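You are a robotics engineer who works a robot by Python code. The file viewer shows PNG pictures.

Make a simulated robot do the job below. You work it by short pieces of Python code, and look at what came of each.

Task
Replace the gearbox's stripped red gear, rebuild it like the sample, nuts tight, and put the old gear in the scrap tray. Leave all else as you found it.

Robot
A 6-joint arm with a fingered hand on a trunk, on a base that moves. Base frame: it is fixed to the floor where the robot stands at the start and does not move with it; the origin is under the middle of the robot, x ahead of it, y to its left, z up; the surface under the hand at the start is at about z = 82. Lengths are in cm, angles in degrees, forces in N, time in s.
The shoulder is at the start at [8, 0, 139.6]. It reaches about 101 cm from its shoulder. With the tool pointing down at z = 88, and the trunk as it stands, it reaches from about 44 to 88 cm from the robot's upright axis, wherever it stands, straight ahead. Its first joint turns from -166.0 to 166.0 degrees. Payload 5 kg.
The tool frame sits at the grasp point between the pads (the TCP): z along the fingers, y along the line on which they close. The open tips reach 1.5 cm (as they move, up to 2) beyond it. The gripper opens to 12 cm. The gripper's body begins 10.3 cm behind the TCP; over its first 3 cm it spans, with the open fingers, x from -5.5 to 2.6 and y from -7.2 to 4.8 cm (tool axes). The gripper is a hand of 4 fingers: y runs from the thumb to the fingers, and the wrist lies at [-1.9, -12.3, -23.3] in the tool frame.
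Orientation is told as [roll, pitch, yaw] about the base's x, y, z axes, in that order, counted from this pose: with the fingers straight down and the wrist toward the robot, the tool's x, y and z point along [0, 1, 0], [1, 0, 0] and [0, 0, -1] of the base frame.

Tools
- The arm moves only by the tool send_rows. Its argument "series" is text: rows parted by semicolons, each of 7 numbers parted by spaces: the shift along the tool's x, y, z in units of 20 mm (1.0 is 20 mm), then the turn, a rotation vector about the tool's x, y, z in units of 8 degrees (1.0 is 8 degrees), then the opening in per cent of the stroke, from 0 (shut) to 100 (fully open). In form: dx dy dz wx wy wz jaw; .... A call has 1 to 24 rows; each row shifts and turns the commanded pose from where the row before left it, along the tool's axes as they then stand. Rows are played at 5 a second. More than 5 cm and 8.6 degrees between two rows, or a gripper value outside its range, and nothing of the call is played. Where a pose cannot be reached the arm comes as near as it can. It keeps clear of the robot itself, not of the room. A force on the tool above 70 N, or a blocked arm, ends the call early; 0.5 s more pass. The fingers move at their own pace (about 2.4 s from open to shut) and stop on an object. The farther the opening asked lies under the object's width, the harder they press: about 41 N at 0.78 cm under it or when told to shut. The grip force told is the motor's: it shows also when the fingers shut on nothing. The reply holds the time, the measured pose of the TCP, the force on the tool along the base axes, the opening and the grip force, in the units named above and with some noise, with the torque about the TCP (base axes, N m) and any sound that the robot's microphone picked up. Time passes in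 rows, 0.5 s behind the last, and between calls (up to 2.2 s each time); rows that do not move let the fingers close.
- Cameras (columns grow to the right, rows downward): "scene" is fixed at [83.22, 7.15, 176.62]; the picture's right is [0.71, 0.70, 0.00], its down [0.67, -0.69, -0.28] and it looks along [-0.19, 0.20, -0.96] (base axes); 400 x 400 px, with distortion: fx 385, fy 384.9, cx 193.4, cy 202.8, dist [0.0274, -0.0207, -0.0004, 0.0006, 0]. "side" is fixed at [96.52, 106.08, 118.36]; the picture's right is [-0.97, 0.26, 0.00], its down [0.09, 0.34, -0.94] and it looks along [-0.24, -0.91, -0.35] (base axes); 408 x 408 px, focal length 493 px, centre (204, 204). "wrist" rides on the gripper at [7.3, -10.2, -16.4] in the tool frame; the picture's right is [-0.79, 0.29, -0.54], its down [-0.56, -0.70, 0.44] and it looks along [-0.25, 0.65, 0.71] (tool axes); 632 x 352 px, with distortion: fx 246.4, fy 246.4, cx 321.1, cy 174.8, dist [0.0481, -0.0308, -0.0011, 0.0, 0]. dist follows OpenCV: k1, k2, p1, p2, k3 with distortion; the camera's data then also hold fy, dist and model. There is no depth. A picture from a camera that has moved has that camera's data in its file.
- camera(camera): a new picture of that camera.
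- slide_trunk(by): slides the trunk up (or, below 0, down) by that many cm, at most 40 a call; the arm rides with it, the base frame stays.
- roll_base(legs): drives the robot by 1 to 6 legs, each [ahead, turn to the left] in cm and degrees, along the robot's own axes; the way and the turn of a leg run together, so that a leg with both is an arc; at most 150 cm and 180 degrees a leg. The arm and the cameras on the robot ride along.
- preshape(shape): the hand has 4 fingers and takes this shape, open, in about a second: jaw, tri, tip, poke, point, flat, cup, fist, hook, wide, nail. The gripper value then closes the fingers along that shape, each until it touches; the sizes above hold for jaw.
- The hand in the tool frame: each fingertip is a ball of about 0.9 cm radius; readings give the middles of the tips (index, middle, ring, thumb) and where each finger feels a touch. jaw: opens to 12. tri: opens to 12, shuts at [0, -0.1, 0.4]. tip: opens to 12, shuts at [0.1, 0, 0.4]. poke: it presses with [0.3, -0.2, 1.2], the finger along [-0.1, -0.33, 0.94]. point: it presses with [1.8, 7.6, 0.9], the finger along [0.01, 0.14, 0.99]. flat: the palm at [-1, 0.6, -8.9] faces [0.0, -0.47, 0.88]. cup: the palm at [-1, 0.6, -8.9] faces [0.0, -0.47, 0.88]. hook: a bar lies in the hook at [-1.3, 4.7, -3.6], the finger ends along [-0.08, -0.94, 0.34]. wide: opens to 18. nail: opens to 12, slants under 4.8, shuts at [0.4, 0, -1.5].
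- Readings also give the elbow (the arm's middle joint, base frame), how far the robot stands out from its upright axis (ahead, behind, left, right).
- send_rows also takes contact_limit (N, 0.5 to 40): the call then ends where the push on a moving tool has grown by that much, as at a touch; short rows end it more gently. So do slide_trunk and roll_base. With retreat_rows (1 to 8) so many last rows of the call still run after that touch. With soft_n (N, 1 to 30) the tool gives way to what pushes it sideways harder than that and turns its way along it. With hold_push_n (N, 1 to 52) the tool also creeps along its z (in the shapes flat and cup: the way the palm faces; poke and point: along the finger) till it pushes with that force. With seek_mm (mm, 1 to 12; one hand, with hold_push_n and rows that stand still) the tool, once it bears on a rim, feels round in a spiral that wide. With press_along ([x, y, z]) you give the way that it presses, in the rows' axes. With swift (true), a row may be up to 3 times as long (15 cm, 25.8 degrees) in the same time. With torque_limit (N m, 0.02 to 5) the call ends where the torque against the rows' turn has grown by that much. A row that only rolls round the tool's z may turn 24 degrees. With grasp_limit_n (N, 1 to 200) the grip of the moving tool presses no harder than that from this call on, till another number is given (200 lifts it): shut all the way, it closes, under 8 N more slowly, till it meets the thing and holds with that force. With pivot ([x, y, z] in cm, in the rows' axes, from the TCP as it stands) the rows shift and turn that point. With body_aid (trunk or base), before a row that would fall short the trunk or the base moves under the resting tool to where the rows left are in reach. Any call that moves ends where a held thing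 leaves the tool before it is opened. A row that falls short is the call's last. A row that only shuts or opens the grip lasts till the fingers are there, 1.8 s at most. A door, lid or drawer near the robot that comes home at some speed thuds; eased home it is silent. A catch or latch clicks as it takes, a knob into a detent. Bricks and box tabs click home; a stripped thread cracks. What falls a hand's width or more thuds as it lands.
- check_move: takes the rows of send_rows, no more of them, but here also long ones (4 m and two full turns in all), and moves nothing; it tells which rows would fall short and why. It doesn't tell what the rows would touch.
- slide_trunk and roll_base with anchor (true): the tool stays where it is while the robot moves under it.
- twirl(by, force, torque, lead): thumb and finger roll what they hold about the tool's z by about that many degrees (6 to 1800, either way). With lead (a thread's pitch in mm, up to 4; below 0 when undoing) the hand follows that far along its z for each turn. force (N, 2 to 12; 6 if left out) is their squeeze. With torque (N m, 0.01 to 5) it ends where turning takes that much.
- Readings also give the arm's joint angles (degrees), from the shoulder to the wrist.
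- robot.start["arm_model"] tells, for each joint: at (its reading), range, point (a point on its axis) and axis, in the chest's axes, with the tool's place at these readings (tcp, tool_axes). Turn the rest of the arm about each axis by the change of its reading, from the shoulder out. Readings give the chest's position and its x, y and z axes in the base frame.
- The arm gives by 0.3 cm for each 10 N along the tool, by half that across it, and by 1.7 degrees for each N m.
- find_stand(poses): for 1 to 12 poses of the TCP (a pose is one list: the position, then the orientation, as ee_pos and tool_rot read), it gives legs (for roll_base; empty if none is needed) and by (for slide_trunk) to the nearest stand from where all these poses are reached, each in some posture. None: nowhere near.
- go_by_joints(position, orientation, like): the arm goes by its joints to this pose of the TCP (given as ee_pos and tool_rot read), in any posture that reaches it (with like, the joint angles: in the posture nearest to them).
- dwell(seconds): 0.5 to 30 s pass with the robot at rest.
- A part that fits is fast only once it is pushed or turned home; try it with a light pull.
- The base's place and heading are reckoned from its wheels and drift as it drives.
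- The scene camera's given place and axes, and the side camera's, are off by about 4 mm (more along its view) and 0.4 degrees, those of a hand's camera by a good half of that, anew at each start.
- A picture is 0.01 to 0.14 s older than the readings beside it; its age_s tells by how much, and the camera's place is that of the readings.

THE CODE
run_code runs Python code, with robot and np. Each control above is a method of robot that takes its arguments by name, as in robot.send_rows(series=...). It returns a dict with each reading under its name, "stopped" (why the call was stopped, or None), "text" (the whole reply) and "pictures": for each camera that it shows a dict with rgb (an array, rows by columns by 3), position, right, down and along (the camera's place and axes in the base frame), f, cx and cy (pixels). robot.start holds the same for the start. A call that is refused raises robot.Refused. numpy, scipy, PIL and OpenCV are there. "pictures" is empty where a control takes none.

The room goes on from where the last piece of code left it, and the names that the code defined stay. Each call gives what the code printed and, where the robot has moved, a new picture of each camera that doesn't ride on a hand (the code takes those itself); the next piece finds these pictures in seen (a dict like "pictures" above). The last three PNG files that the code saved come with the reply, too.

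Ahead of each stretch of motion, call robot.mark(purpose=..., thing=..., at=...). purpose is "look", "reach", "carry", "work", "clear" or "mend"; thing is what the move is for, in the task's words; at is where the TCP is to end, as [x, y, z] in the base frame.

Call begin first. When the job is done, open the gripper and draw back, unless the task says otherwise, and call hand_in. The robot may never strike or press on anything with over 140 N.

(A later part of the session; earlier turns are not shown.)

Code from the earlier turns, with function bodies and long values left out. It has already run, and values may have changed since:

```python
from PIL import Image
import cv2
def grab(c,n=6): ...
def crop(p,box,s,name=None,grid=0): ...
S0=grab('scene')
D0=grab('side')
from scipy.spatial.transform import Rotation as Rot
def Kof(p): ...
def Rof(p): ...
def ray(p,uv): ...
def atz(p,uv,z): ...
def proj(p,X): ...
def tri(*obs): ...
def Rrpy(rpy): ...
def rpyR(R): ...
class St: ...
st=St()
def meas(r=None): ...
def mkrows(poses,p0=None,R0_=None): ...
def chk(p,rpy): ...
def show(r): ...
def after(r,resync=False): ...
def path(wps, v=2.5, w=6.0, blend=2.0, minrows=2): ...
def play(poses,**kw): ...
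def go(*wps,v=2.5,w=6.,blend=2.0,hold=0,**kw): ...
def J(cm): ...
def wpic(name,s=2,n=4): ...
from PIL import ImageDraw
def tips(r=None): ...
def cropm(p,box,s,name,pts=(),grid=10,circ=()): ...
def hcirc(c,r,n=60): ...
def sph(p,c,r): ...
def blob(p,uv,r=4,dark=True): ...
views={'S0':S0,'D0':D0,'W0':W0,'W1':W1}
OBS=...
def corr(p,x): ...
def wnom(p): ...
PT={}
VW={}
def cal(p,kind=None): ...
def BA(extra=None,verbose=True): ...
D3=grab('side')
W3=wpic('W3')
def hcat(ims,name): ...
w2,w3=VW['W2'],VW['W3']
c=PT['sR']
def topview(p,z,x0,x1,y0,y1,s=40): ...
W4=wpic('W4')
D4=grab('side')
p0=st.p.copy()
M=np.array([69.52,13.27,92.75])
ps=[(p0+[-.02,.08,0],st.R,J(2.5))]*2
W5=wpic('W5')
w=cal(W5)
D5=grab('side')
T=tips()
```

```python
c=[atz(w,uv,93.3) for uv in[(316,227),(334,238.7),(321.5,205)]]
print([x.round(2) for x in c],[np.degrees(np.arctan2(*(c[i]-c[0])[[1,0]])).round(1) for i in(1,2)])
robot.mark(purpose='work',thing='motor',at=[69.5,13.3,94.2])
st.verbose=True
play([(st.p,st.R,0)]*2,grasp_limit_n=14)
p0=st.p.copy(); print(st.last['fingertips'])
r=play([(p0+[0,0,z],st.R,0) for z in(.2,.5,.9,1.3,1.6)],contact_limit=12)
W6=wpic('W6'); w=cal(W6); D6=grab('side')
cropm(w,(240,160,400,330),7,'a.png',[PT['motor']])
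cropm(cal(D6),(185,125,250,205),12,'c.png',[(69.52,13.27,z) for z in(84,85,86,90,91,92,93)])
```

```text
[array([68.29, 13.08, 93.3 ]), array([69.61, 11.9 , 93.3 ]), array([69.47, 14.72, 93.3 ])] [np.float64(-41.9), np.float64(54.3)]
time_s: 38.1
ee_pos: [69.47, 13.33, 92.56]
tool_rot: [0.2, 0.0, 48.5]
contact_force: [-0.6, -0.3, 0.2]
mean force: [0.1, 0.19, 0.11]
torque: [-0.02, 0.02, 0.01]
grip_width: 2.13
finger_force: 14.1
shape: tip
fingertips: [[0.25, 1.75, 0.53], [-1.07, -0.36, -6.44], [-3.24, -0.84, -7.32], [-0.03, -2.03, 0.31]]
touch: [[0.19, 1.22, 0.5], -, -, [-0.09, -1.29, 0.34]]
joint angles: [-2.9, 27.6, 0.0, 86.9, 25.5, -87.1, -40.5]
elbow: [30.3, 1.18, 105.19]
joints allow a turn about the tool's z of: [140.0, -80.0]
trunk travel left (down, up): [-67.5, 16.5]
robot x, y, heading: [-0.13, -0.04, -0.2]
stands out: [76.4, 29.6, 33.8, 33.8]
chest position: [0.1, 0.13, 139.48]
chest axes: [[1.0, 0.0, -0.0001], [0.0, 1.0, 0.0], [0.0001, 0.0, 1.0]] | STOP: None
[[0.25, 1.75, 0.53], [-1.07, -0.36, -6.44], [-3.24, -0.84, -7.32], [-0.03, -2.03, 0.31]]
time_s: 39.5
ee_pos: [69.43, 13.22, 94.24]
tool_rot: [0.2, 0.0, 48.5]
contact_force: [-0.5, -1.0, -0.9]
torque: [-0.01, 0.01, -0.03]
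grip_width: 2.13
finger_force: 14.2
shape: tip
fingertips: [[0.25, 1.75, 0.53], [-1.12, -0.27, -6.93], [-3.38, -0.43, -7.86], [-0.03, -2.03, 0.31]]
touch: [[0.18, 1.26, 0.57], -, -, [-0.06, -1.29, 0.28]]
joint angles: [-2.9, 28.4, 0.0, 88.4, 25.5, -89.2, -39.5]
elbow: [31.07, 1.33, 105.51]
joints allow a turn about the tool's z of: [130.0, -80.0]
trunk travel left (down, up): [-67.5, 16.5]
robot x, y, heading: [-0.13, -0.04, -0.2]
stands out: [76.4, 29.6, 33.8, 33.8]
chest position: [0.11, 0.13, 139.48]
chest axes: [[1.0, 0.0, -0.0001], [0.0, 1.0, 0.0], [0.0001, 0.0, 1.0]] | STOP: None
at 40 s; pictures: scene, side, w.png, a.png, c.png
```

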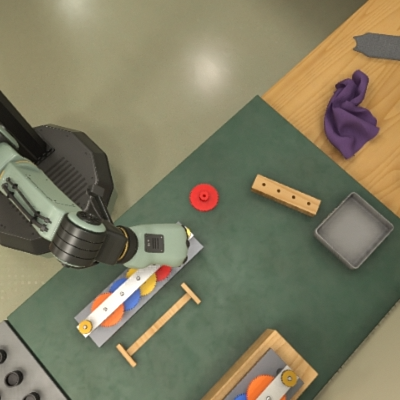

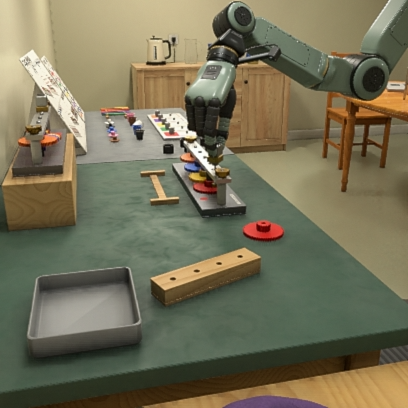

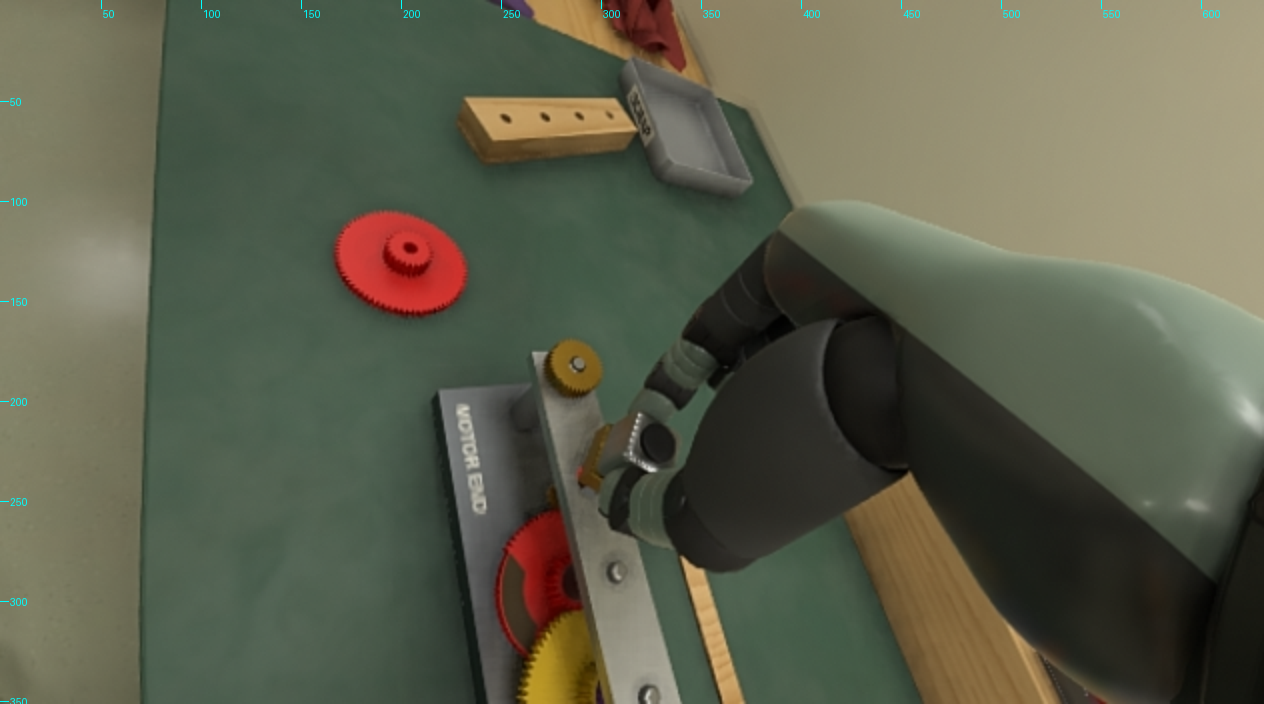

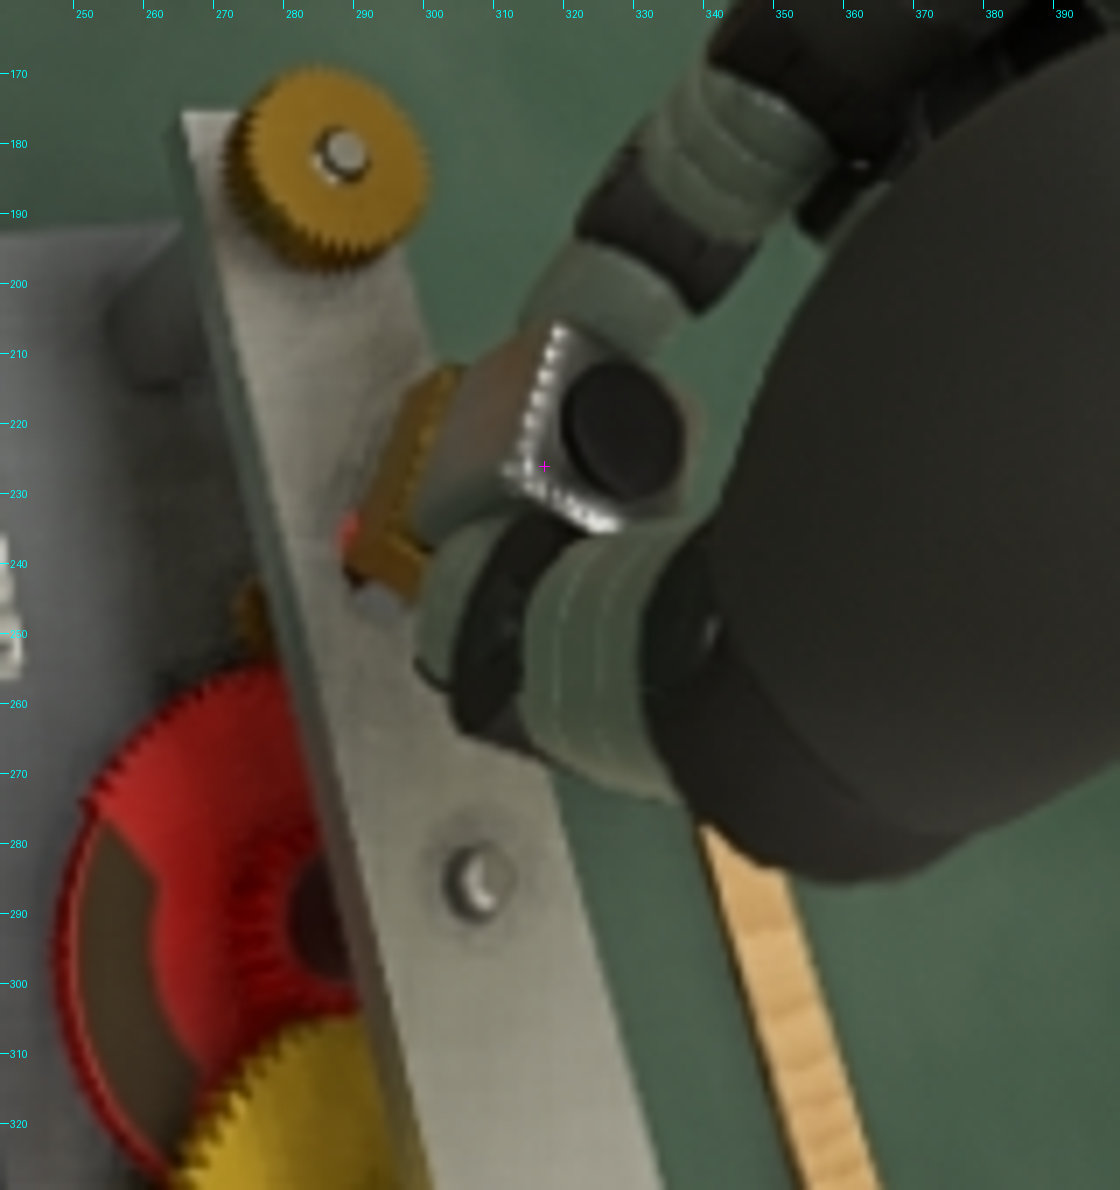

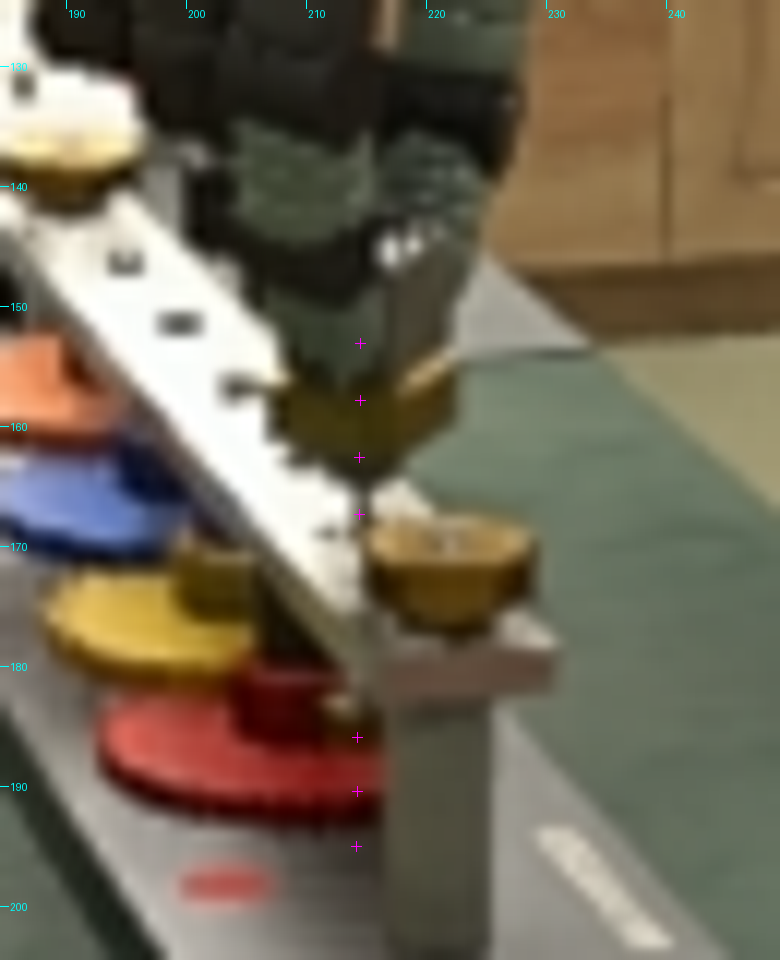

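```python
st.verbose=False
robot.mark(purpose='carry',thing='motor',at=[69.45,13.3,100.5])
p0=st.p.copy()
r=play([(p0+[0,0,z],st.R,0) for z in np.arange(.5,6.3,.5)],contact_limit=5)
W7=wpic('W7'); w=cal(W7); D7=grab('side')
cropm(w,(220,160,380,330),7,'a.png',[PT['motor']-[0,0,3.65]])
cropm(cal(D7),(185,105,250,205),12,'c.png',[(69.52,13.27,z) for z in range(84,101)])
```

```text
time_s 42.4 | ee_pos [69.43, 13.31, 100.04] | tool_rot [0.2, 0.0, 48.5] | contact_force [0.4, -0.2, -1.2] | torque [0.0, -0.04, 0.0] | grip_width 2.15 | finger_force 14.0 | STOP: None
at 42 s; pictures: scene, side, w.png, a.png, c.png
```

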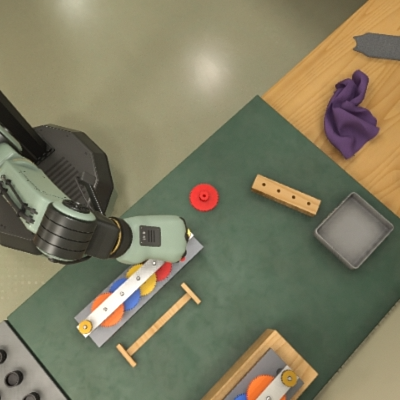

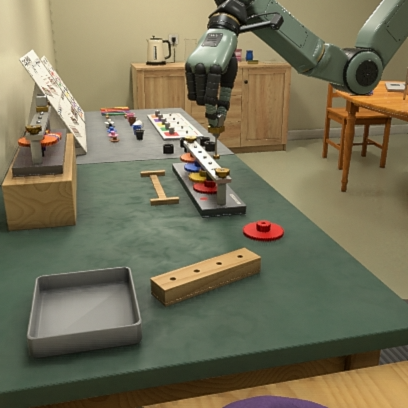

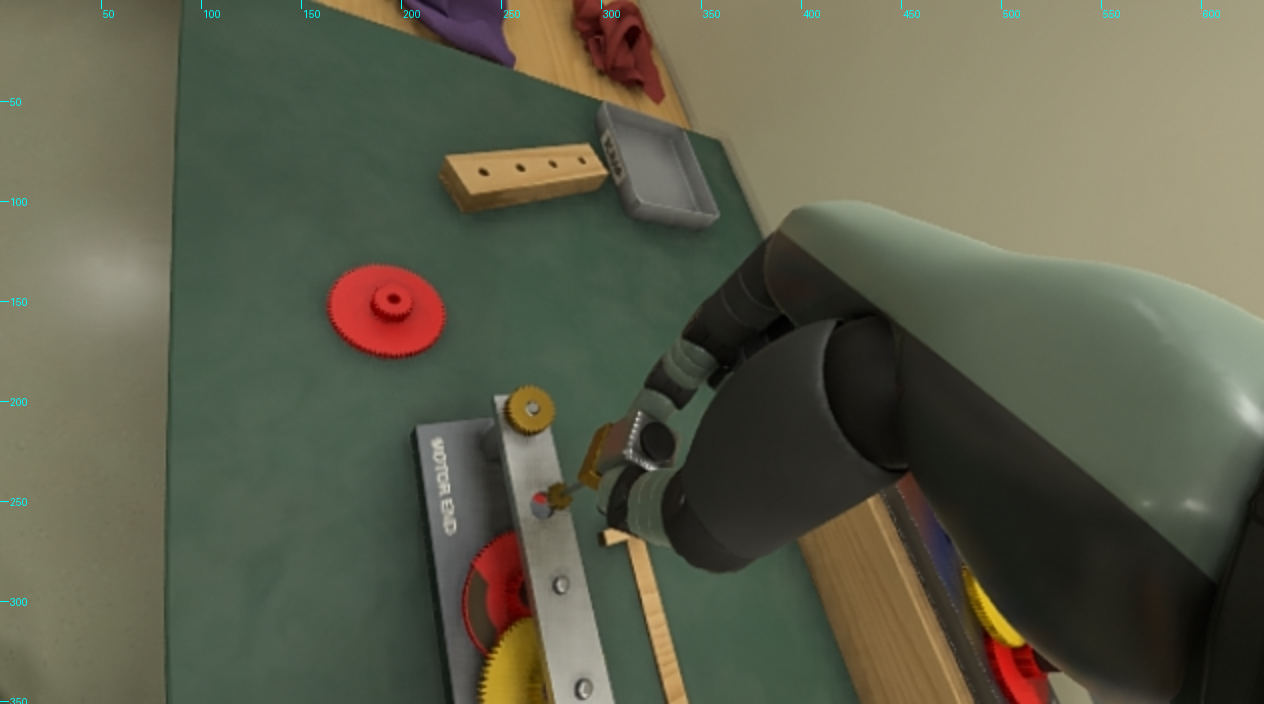

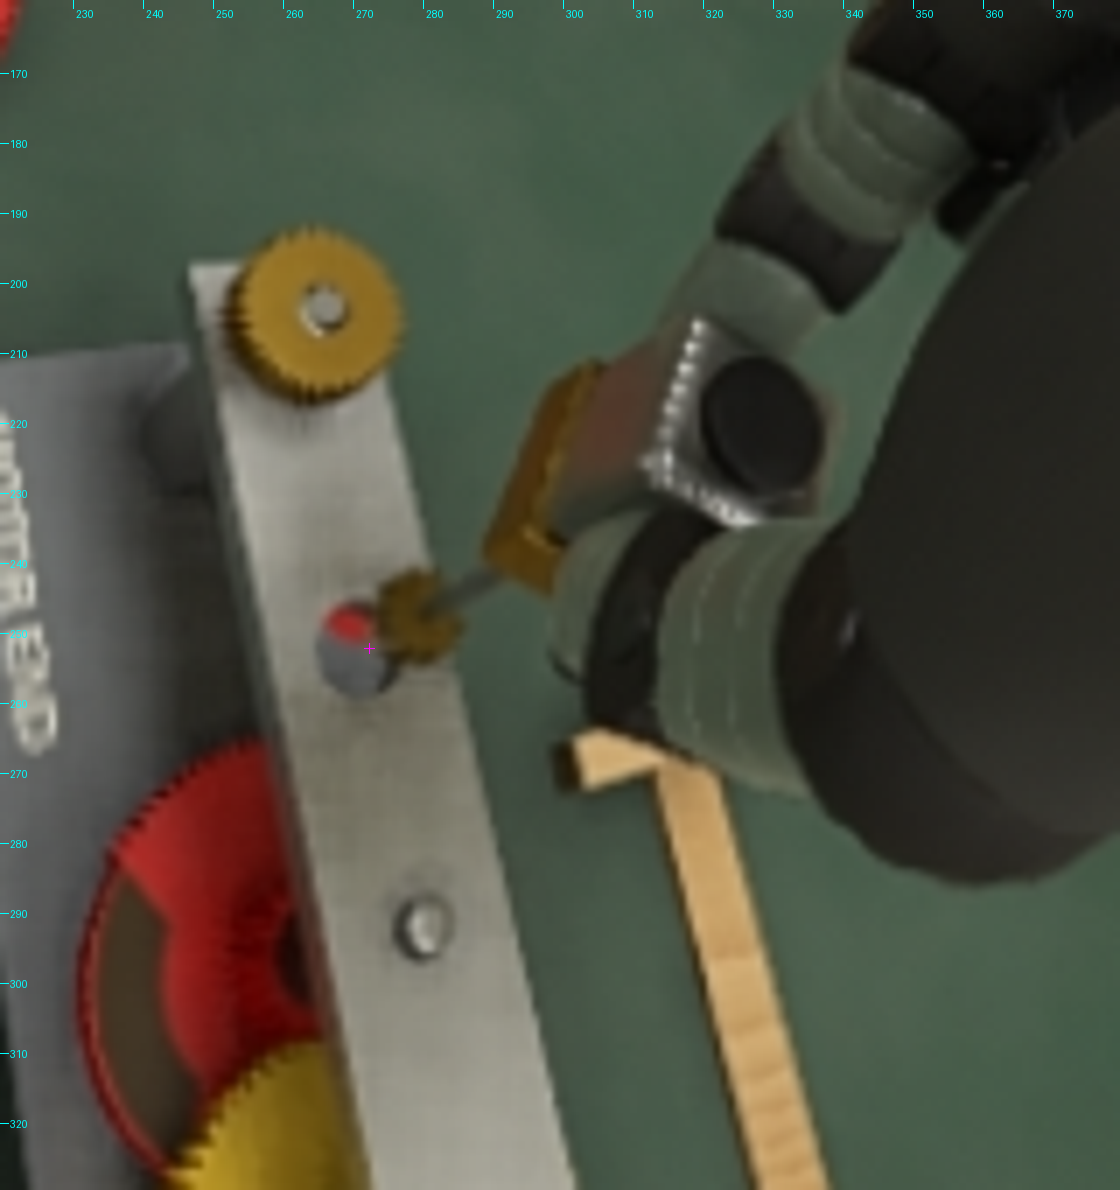

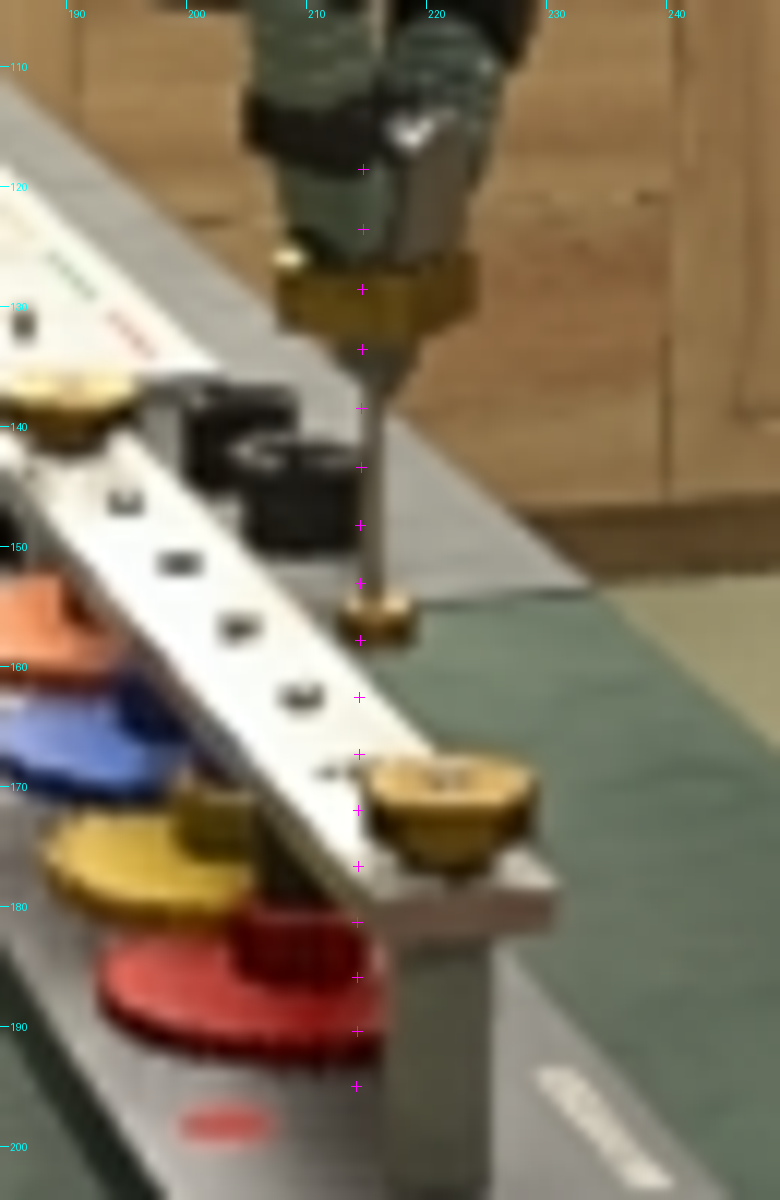

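```python
w=cal(W7)
e=meas()[0]
a=topview(VW['W2'],84.65,72,79,40,46,80); b=topview(w,92.5,67,72,11,16,80); c=topview(w,89.85,67,72,11,16,80)
hcat([a,b,c],'a.png')
hcat([topview(VW['W2'],84.06,61,69.5,25.5,34,80),topview(VW['W3'],84.06,61,69.5,25.5,34,80)],'b.png')
print(tri((w,(279.8,247)),(cal(D7),(215.8,155))))
print(tri((w,(328.6,220)),(cal(D7),(215.8,114))))
S7=grab('scene')
topview(cal(S0),82.4,50,112,-28,62,14).save('c.png')
```

```text
(array([69.22, 13.28, 92.57]), [array([0.4, 0. ]), array([0.2, 0.1])])
(array([ 69.43,  13.39, 100.98]), [array([-1., -0.]), array([-0.4, -0.3])])
at 42 s; pictures: a.png, b.png, c.png
```

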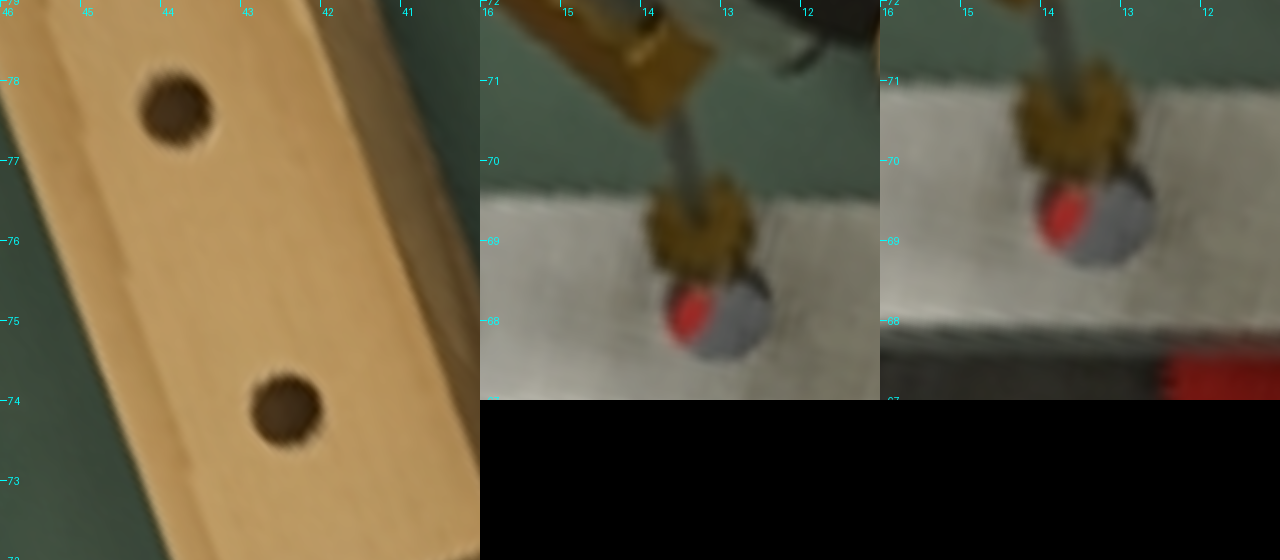

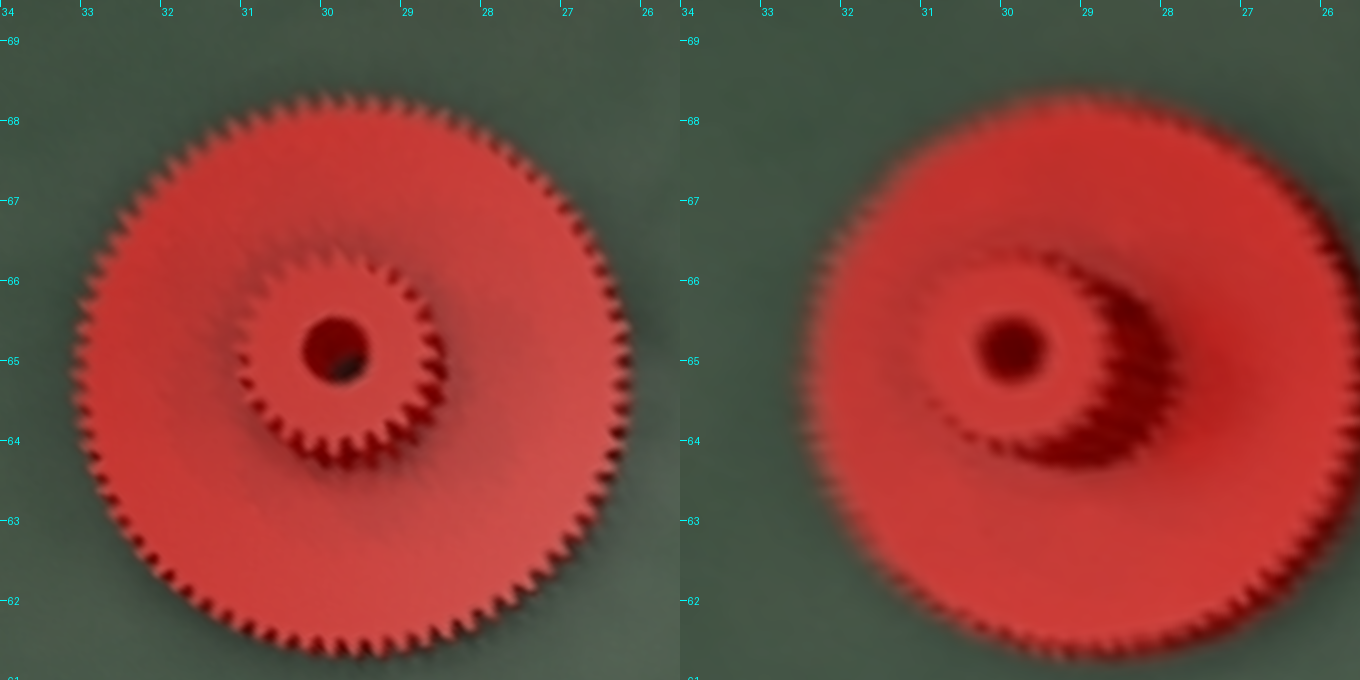

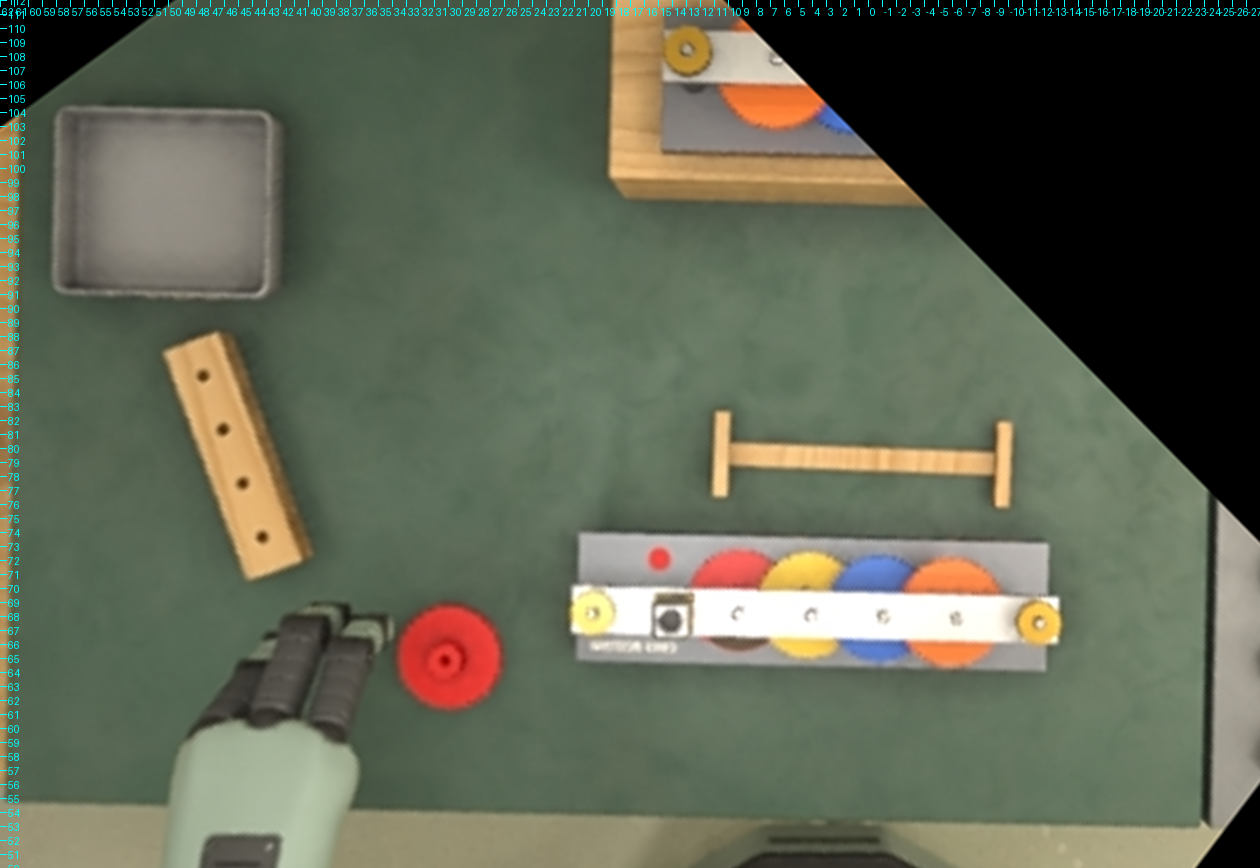

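```python
d=cal(D0)
def zat(p,uv,xy):
    zs=np.arange(80,100,.01); u=proj(p,np.c_[np.full(len(zs),xy[0]),np.full(len(zs),xy[1]),zs]); return round(zs[np.argmin(np.linalg.norm(u-uv,axis=1))],2)
print('table',zat(d,(202,217),PT['c1']),zat(d,(245,213.2),PT['c2']),zat(d,(164.7,306),PT['rk4']),zat(d,(259.7,272),PT['rk1']),zat(VW['W2'],(96,112.5),PT['rk2']))
def chkpath(ps):
    return robot.check_move(series=mkrows(ps[:24]))['text'].split('\n')[0]
print(chkpath(path([((73,22,100),(-25,0,48.5)),((77.5,28.5,90),(-45,0,48.5)),((75.5,30.3,84),(-45,0,48.5))])))
print(chk((69.5,13.3,93),(45,0,0)).split('\n')[0]); print(chk((69.5,13.3,101),(45,0,0)).split('\n')[0])
print(chk((69.5,13.3,93),(45,0,88.7)).split('\n')[0])
```

```text
table 82.37 82.31 82.16 81.99 82.2
every row is in reach
every row is in reach
every row is in reach
would fall short: row 1 (row 1: the arm is stretched; short by 2.6 cm and 21.0 degrees; no clear posture reaches the last pose from here; with body_aid the robot looks for a place from which the rows are in reach)
at 42 s; pictures: scene, side
```

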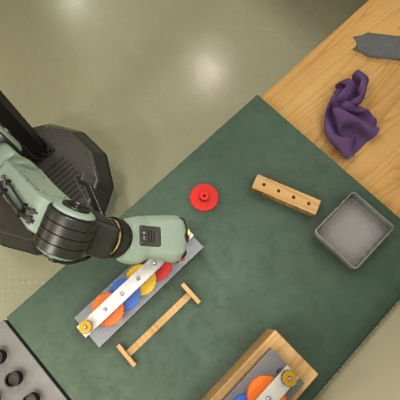

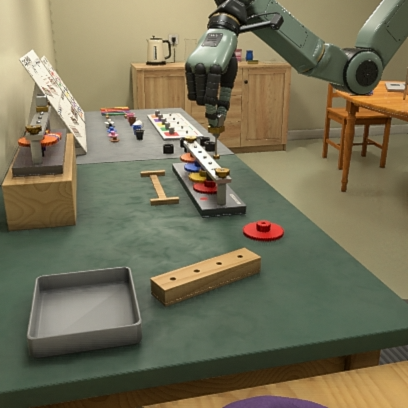

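```python
TZ=82.25
Rlay=Rrpy((-45,0,48.5)); hdir=np.array([np.sin(np.radians(48.5)),-np.cos(np.radians(48.5)),0])  # toward pinion
PIN=np.array([.1,0,.42])
def tcp(pinch,R): return np.array(pinch,float)-R@PIN
foot=np.array([81.3,25.2,TZ])
def arcp(a):
    a=np.radians(a); return foot-hdir*7.63*np.cos(a)+np.array([0,0,7.63*np.sin(a)+.68*np.cos(a)])
robot.mark(purpose='carry',thing='motor',at=list(tcp(arcp(4),Rlay).round(1)))
go(((72.5,21,100.5),(-20,0,48.5)),(tcp(arcp(45)+[0,0,4],Rlay),Rlay),(tcp(arcp(45)+[0,0,.3],Rlay),Rlay),v=2.5,w=6)
r=play([(tcp(arcp(a),Rlay),Rlay,0) for a in (43,39,34,29,24,19,15,12,10)],contact_limit=8,grasp_limit_n=7)
W8=wpic('W8'); D8=grab('side')
crop(D8,(130,170,250,260),9,'c.png',10)
print(st.last['fingertips'],st.last.get('touch'))
```

```text
time_s 45.3 | ee_pos [76.95, 28.92, 88.82] | tool_rot [-44.9, -0.2, 48.5] | contact_force [0.0, 0.5, -0.5] | torque [0.01, 0.03, -0.01] | grip_width 2.1 | finger_force 13.8 | STOP: None
time_s 47.9 | ee_pos [75.59, 30.33, 84.39] | tool_rot [-44.9, -0.2, 48.5] | contact_force [0.4, 0.8, -0.7] | torque [-0.03, -0.02, 0.01] | grip_width 2.11 | finger_force 7.1 | STOP: None
[[0.07, 1.95, 0.51], [-1.12, -0.27, -6.93], [-3.38, -0.43, -7.86], [-0.02, -2.18, 0.21]] [[0.09, 1.18, 0.48], None, None, [0.04, -1.24, 0.31]]
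at 48 s; pictures: scene, side, w.png, c.png
```

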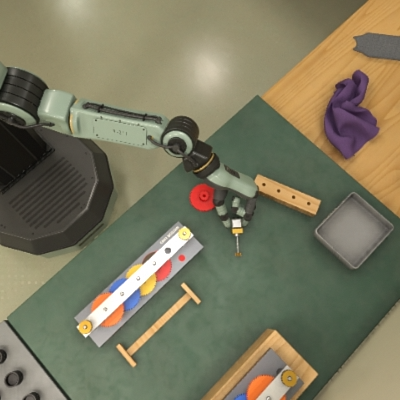

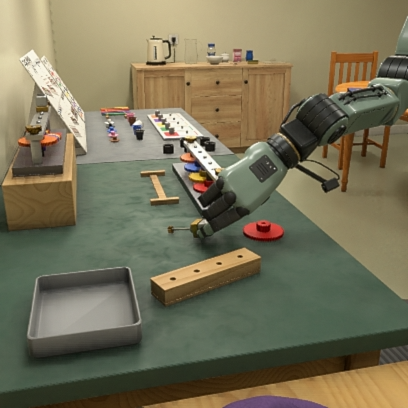

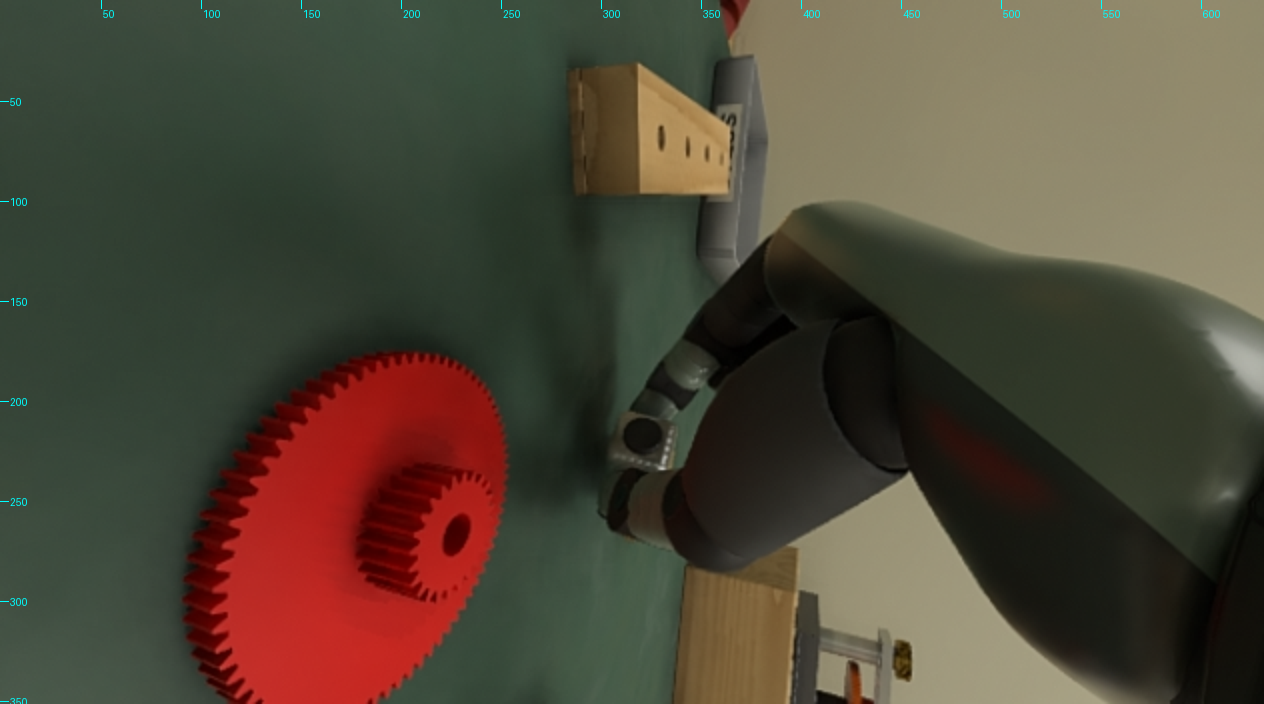

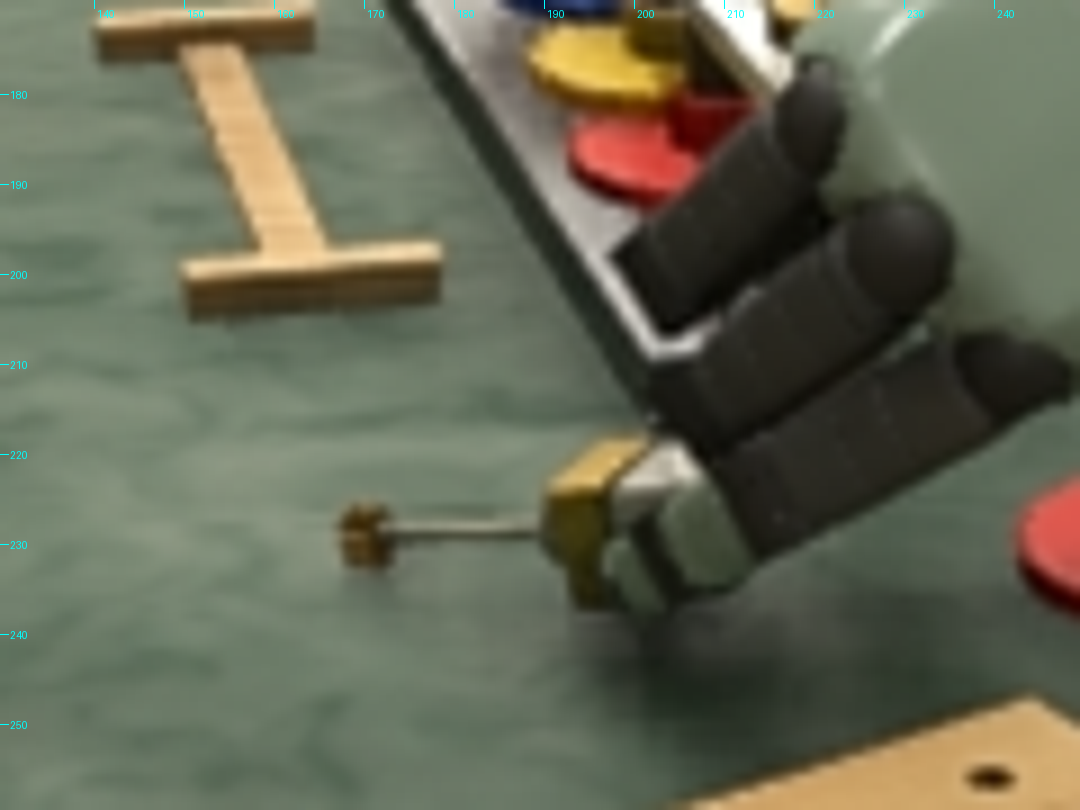

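```python
p0=st.p.copy()
r=play([(p0-[0,0,z],Rlay,0) for z in (.2,.4,.55,.7,.85,1.0)],contact_limit=2.5)
print(meas()[0]+meas()[1]@PIN, st.last.get('touch'))
D9=grab('side'); crop(D9,(160,195,230,250),14,'c.png',10)
```

```text
time_s 49.4 | ee_pos [75.46, 30.29, 83.42] | tool_rot [-44.9, -0.2, 48.5] | contact_force [0.0, 1.2, 1.8] | torque [-0.02, -0.01, 0.0] | grip_width 2.12 | finger_force 6.7 | STOP: None
[75.62983982 30.14145398 83.05191235] [[0.04, 1.2, 0.51], None, None, [-0.02, -1.3, 0.3]]
at 49 s; pictures: scene, side, c.png
```

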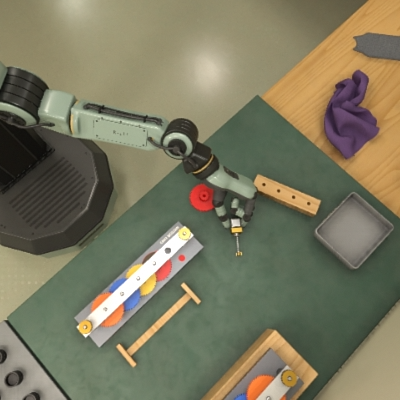

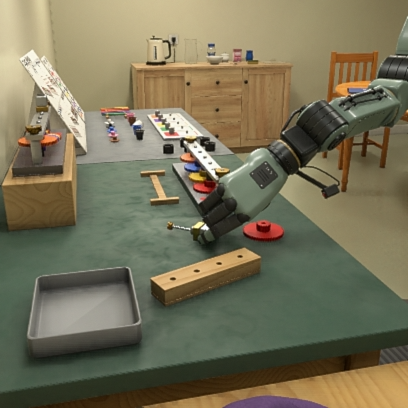

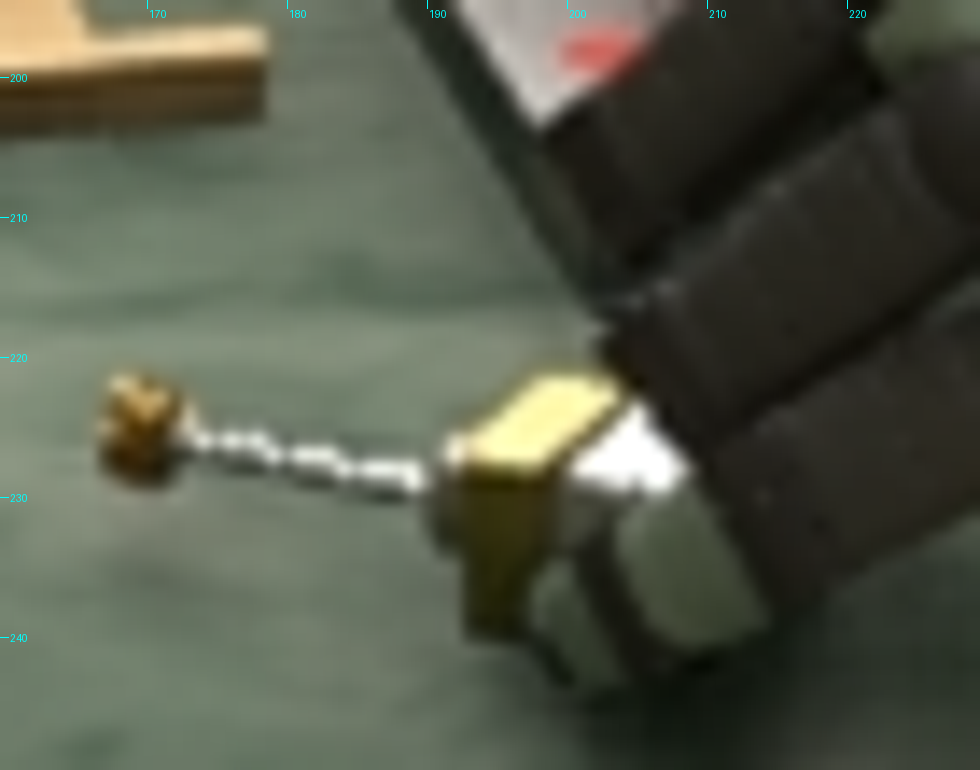

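```python
MOTOR_LAY=meas()
def show(r):
    keys=['time_s','ee_pos','tool_rot','contact_force','mean force','torque','grip_width','finger_force','touch','heard']
    print(r['text'] if st.verbose else ' | '.join('%s %s'%(k,r.get(k)) for k in keys if r.get(k) is not None), '| res',(meas(r)[0]-st.p).round(2),'| STOP:',r['stopped'])
def trim(k=1.):
    st.p=st.p+k*(meas()[0]-st.p)
st.p=st.p+np.array([-.09,.02,-.2])
nA=PT['nutA'].copy()
robot.mark(purpose='clear',thing='motor',at=[74.5,31,89])
p0=st.p.copy()
play([(p0+[0,0,.15],Rlay,J(3.5))],grasp_limit_n=10) if False else None
play([(p0+[0,0,.1],Rlay,J(2.6)),(p0+[0,0,.2],Rlay,J(3.5)),(p0+[0,0,.2],Rlay,J(3.5))],grasp_limit_n=10)
robot.mark(purpose='reach',thing='motor-end nut',at=[nA[0],nA[1],91.15])
ps=path([(p0+[-1,1,5],Rlay),((72,25,96),(-15,0,5)),((nA[0],nA[1],95),(0,0,-68),J(3.0)),((nA[0],nA[1],91.2),(0,0,-72),J(2.8))],v=2.2,w=7.5,blend=1.5)
print(len(ps),chkpath(ps))
play(ps)
W10=wpic('W10'); w=cal(W10); S10=grab('scene')
cropm(w,(260,170,380,290),7,'a.png',[nA,meas()[0]+[0,0,-.1]],circ=[hcirc(nA-[0,0,.1],1.4)])
```

```text
time_s 51.2 | ee_pos [75.39, 30.27, 83.67] | tool_rot [-44.9, -0.2, 48.5] | contact_force [0.2, -0.8, -1.1] | torque [-0.05, -0.04, 0.03] | grip_width 3.46 | finger_force 0.1 | res [-0.02 -0.08  0.06] | STOP: None
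23 every row is in reach
time_s 56.3 | ee_pos [69.54, 18.49, 91.01] | tool_rot [0.2, 0.0, -72.3] | contact_force [0.4, 0.3, 1.3] | torque [-0.05, -0.02, -0.04] | grip_width 2.64 | finger_force 0.0 | touch [[0.38, 2.44, 1.57], None, None, None] | res [-0.05 -0.04 -0.19] | STOP: None
at 56 s; pictures: scene, side, w.png, a.png
```

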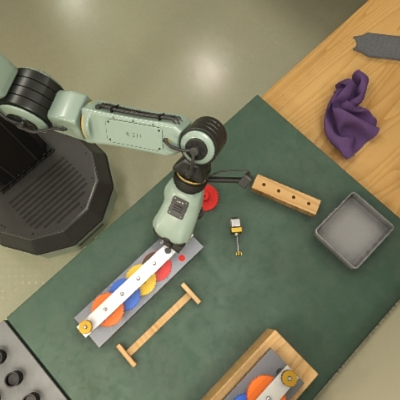

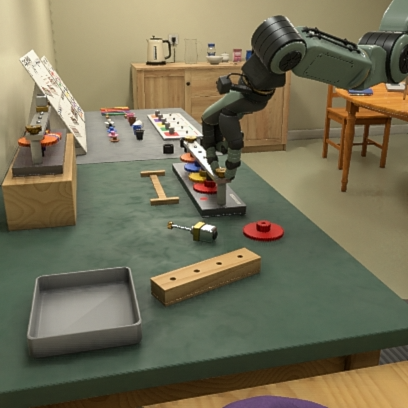

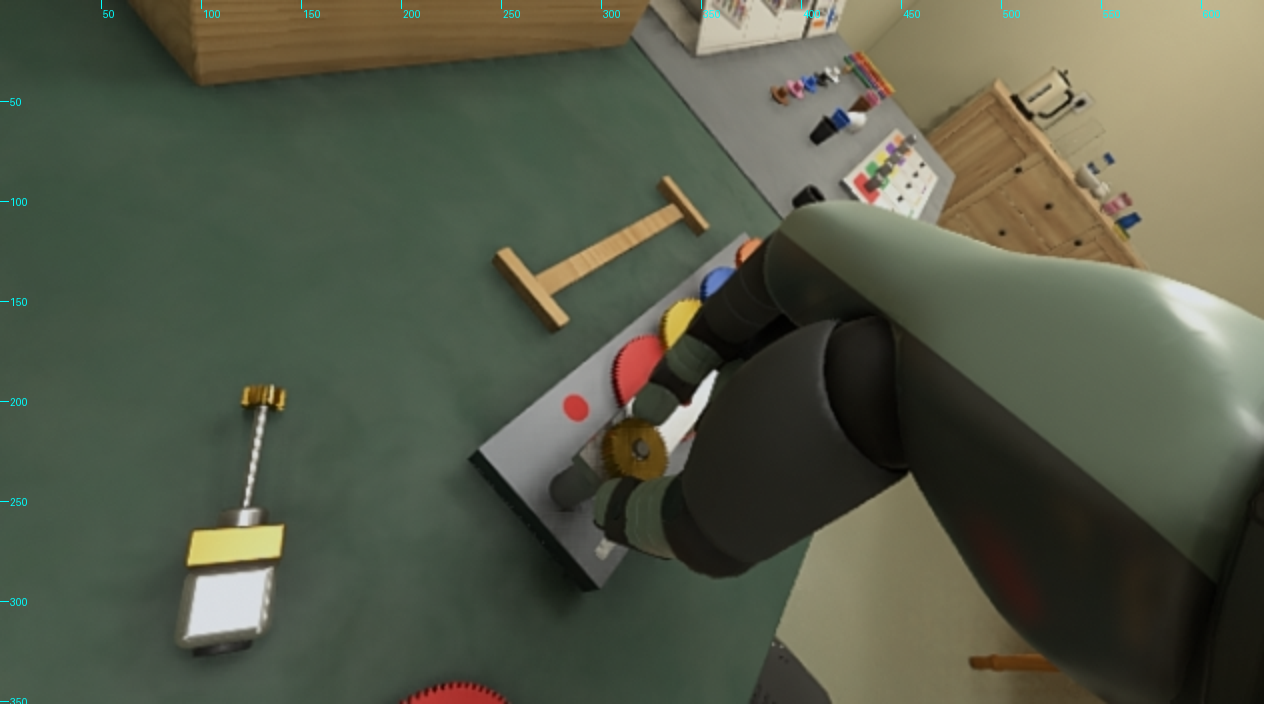

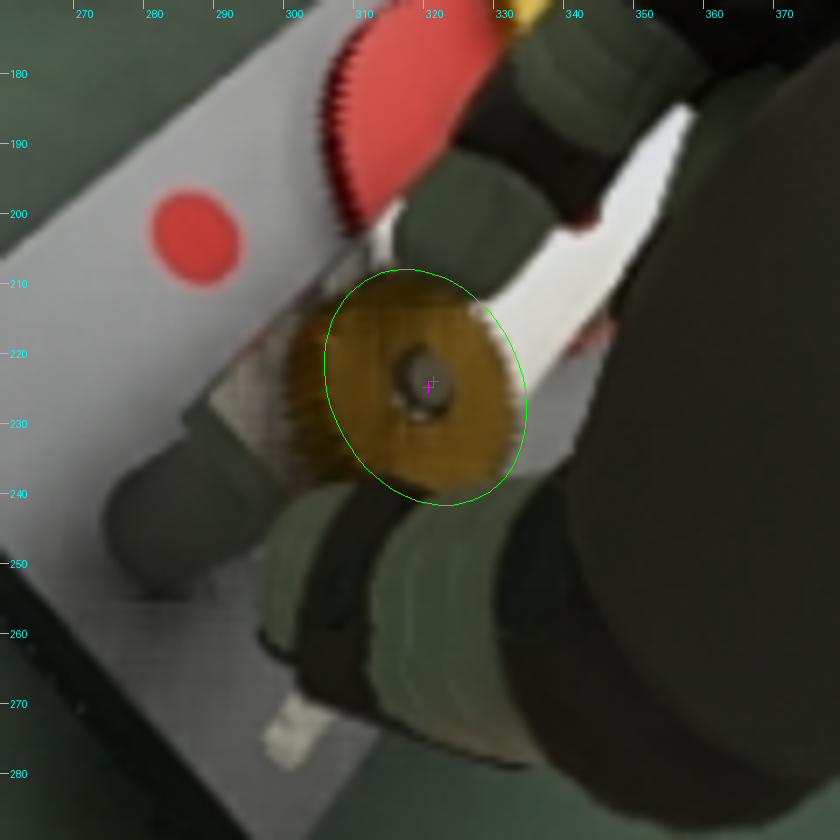

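```python
def rolls(p,R,deg,jaw,step=24.):
    n=int(np.ceil(abs(deg)/step-1e-6)); return [(p.copy(),R@Rot.from_euler('z',deg*(k+1)/n,degrees=True).as_matrix(),jaw) for k in range(n)]
robot.mark(purpose='work',thing='motor-end nut',at=[nA[0],nA[1],91.25])
p=st.p+[0.03,0.03,.2]; R=st.R.copy()
play([(p,R,st.jaw),(p,R,0)],grasp_limit_n=12)
r=play(rolls(p,R,-167,0,23.9),torque_limit=.5)
D11=grab('side'); W11=wpic('W11'); w=cal(W11)
cropm(w,(260,170,380,290),7,'a.png',[nA],circ=[hcirc(nA-[0,0,.1],1.4)])
```

```text
time_s 57.6 | ee_pos [69.62, 18.49, 91.19] | tool_rot [0.1, 0.1, -72.2] | contact_force [-0.3, -0.3, 1.2] | torque [-0.04, -0.02, -0.07] | grip_width 2.15 | finger_force 12.1 | touch [[0.08, 1.4, 0.53], None, None, [0.0, -1.32, 0.3]] | res [ 0.   -0.07 -0.21] | STOP: None
time_s 60.2 | ee_pos [69.55, 18.45, 91.48] | tool_rot [-0.6, -0.1, 95.0] | contact_force [-0.9, -0.3, -2.5] | torque [-0.01, 0.03, -0.03] | grip_width 2.17 | finger_force 12.2 | touch [[0.2, 1.41, 0.45], None, None, [-0.04, -1.36, 0.26]] | res [-0.07 -0.11  0.08] | STOP: None
at 60 s; pictures: scene, side, w.png, a.png
```

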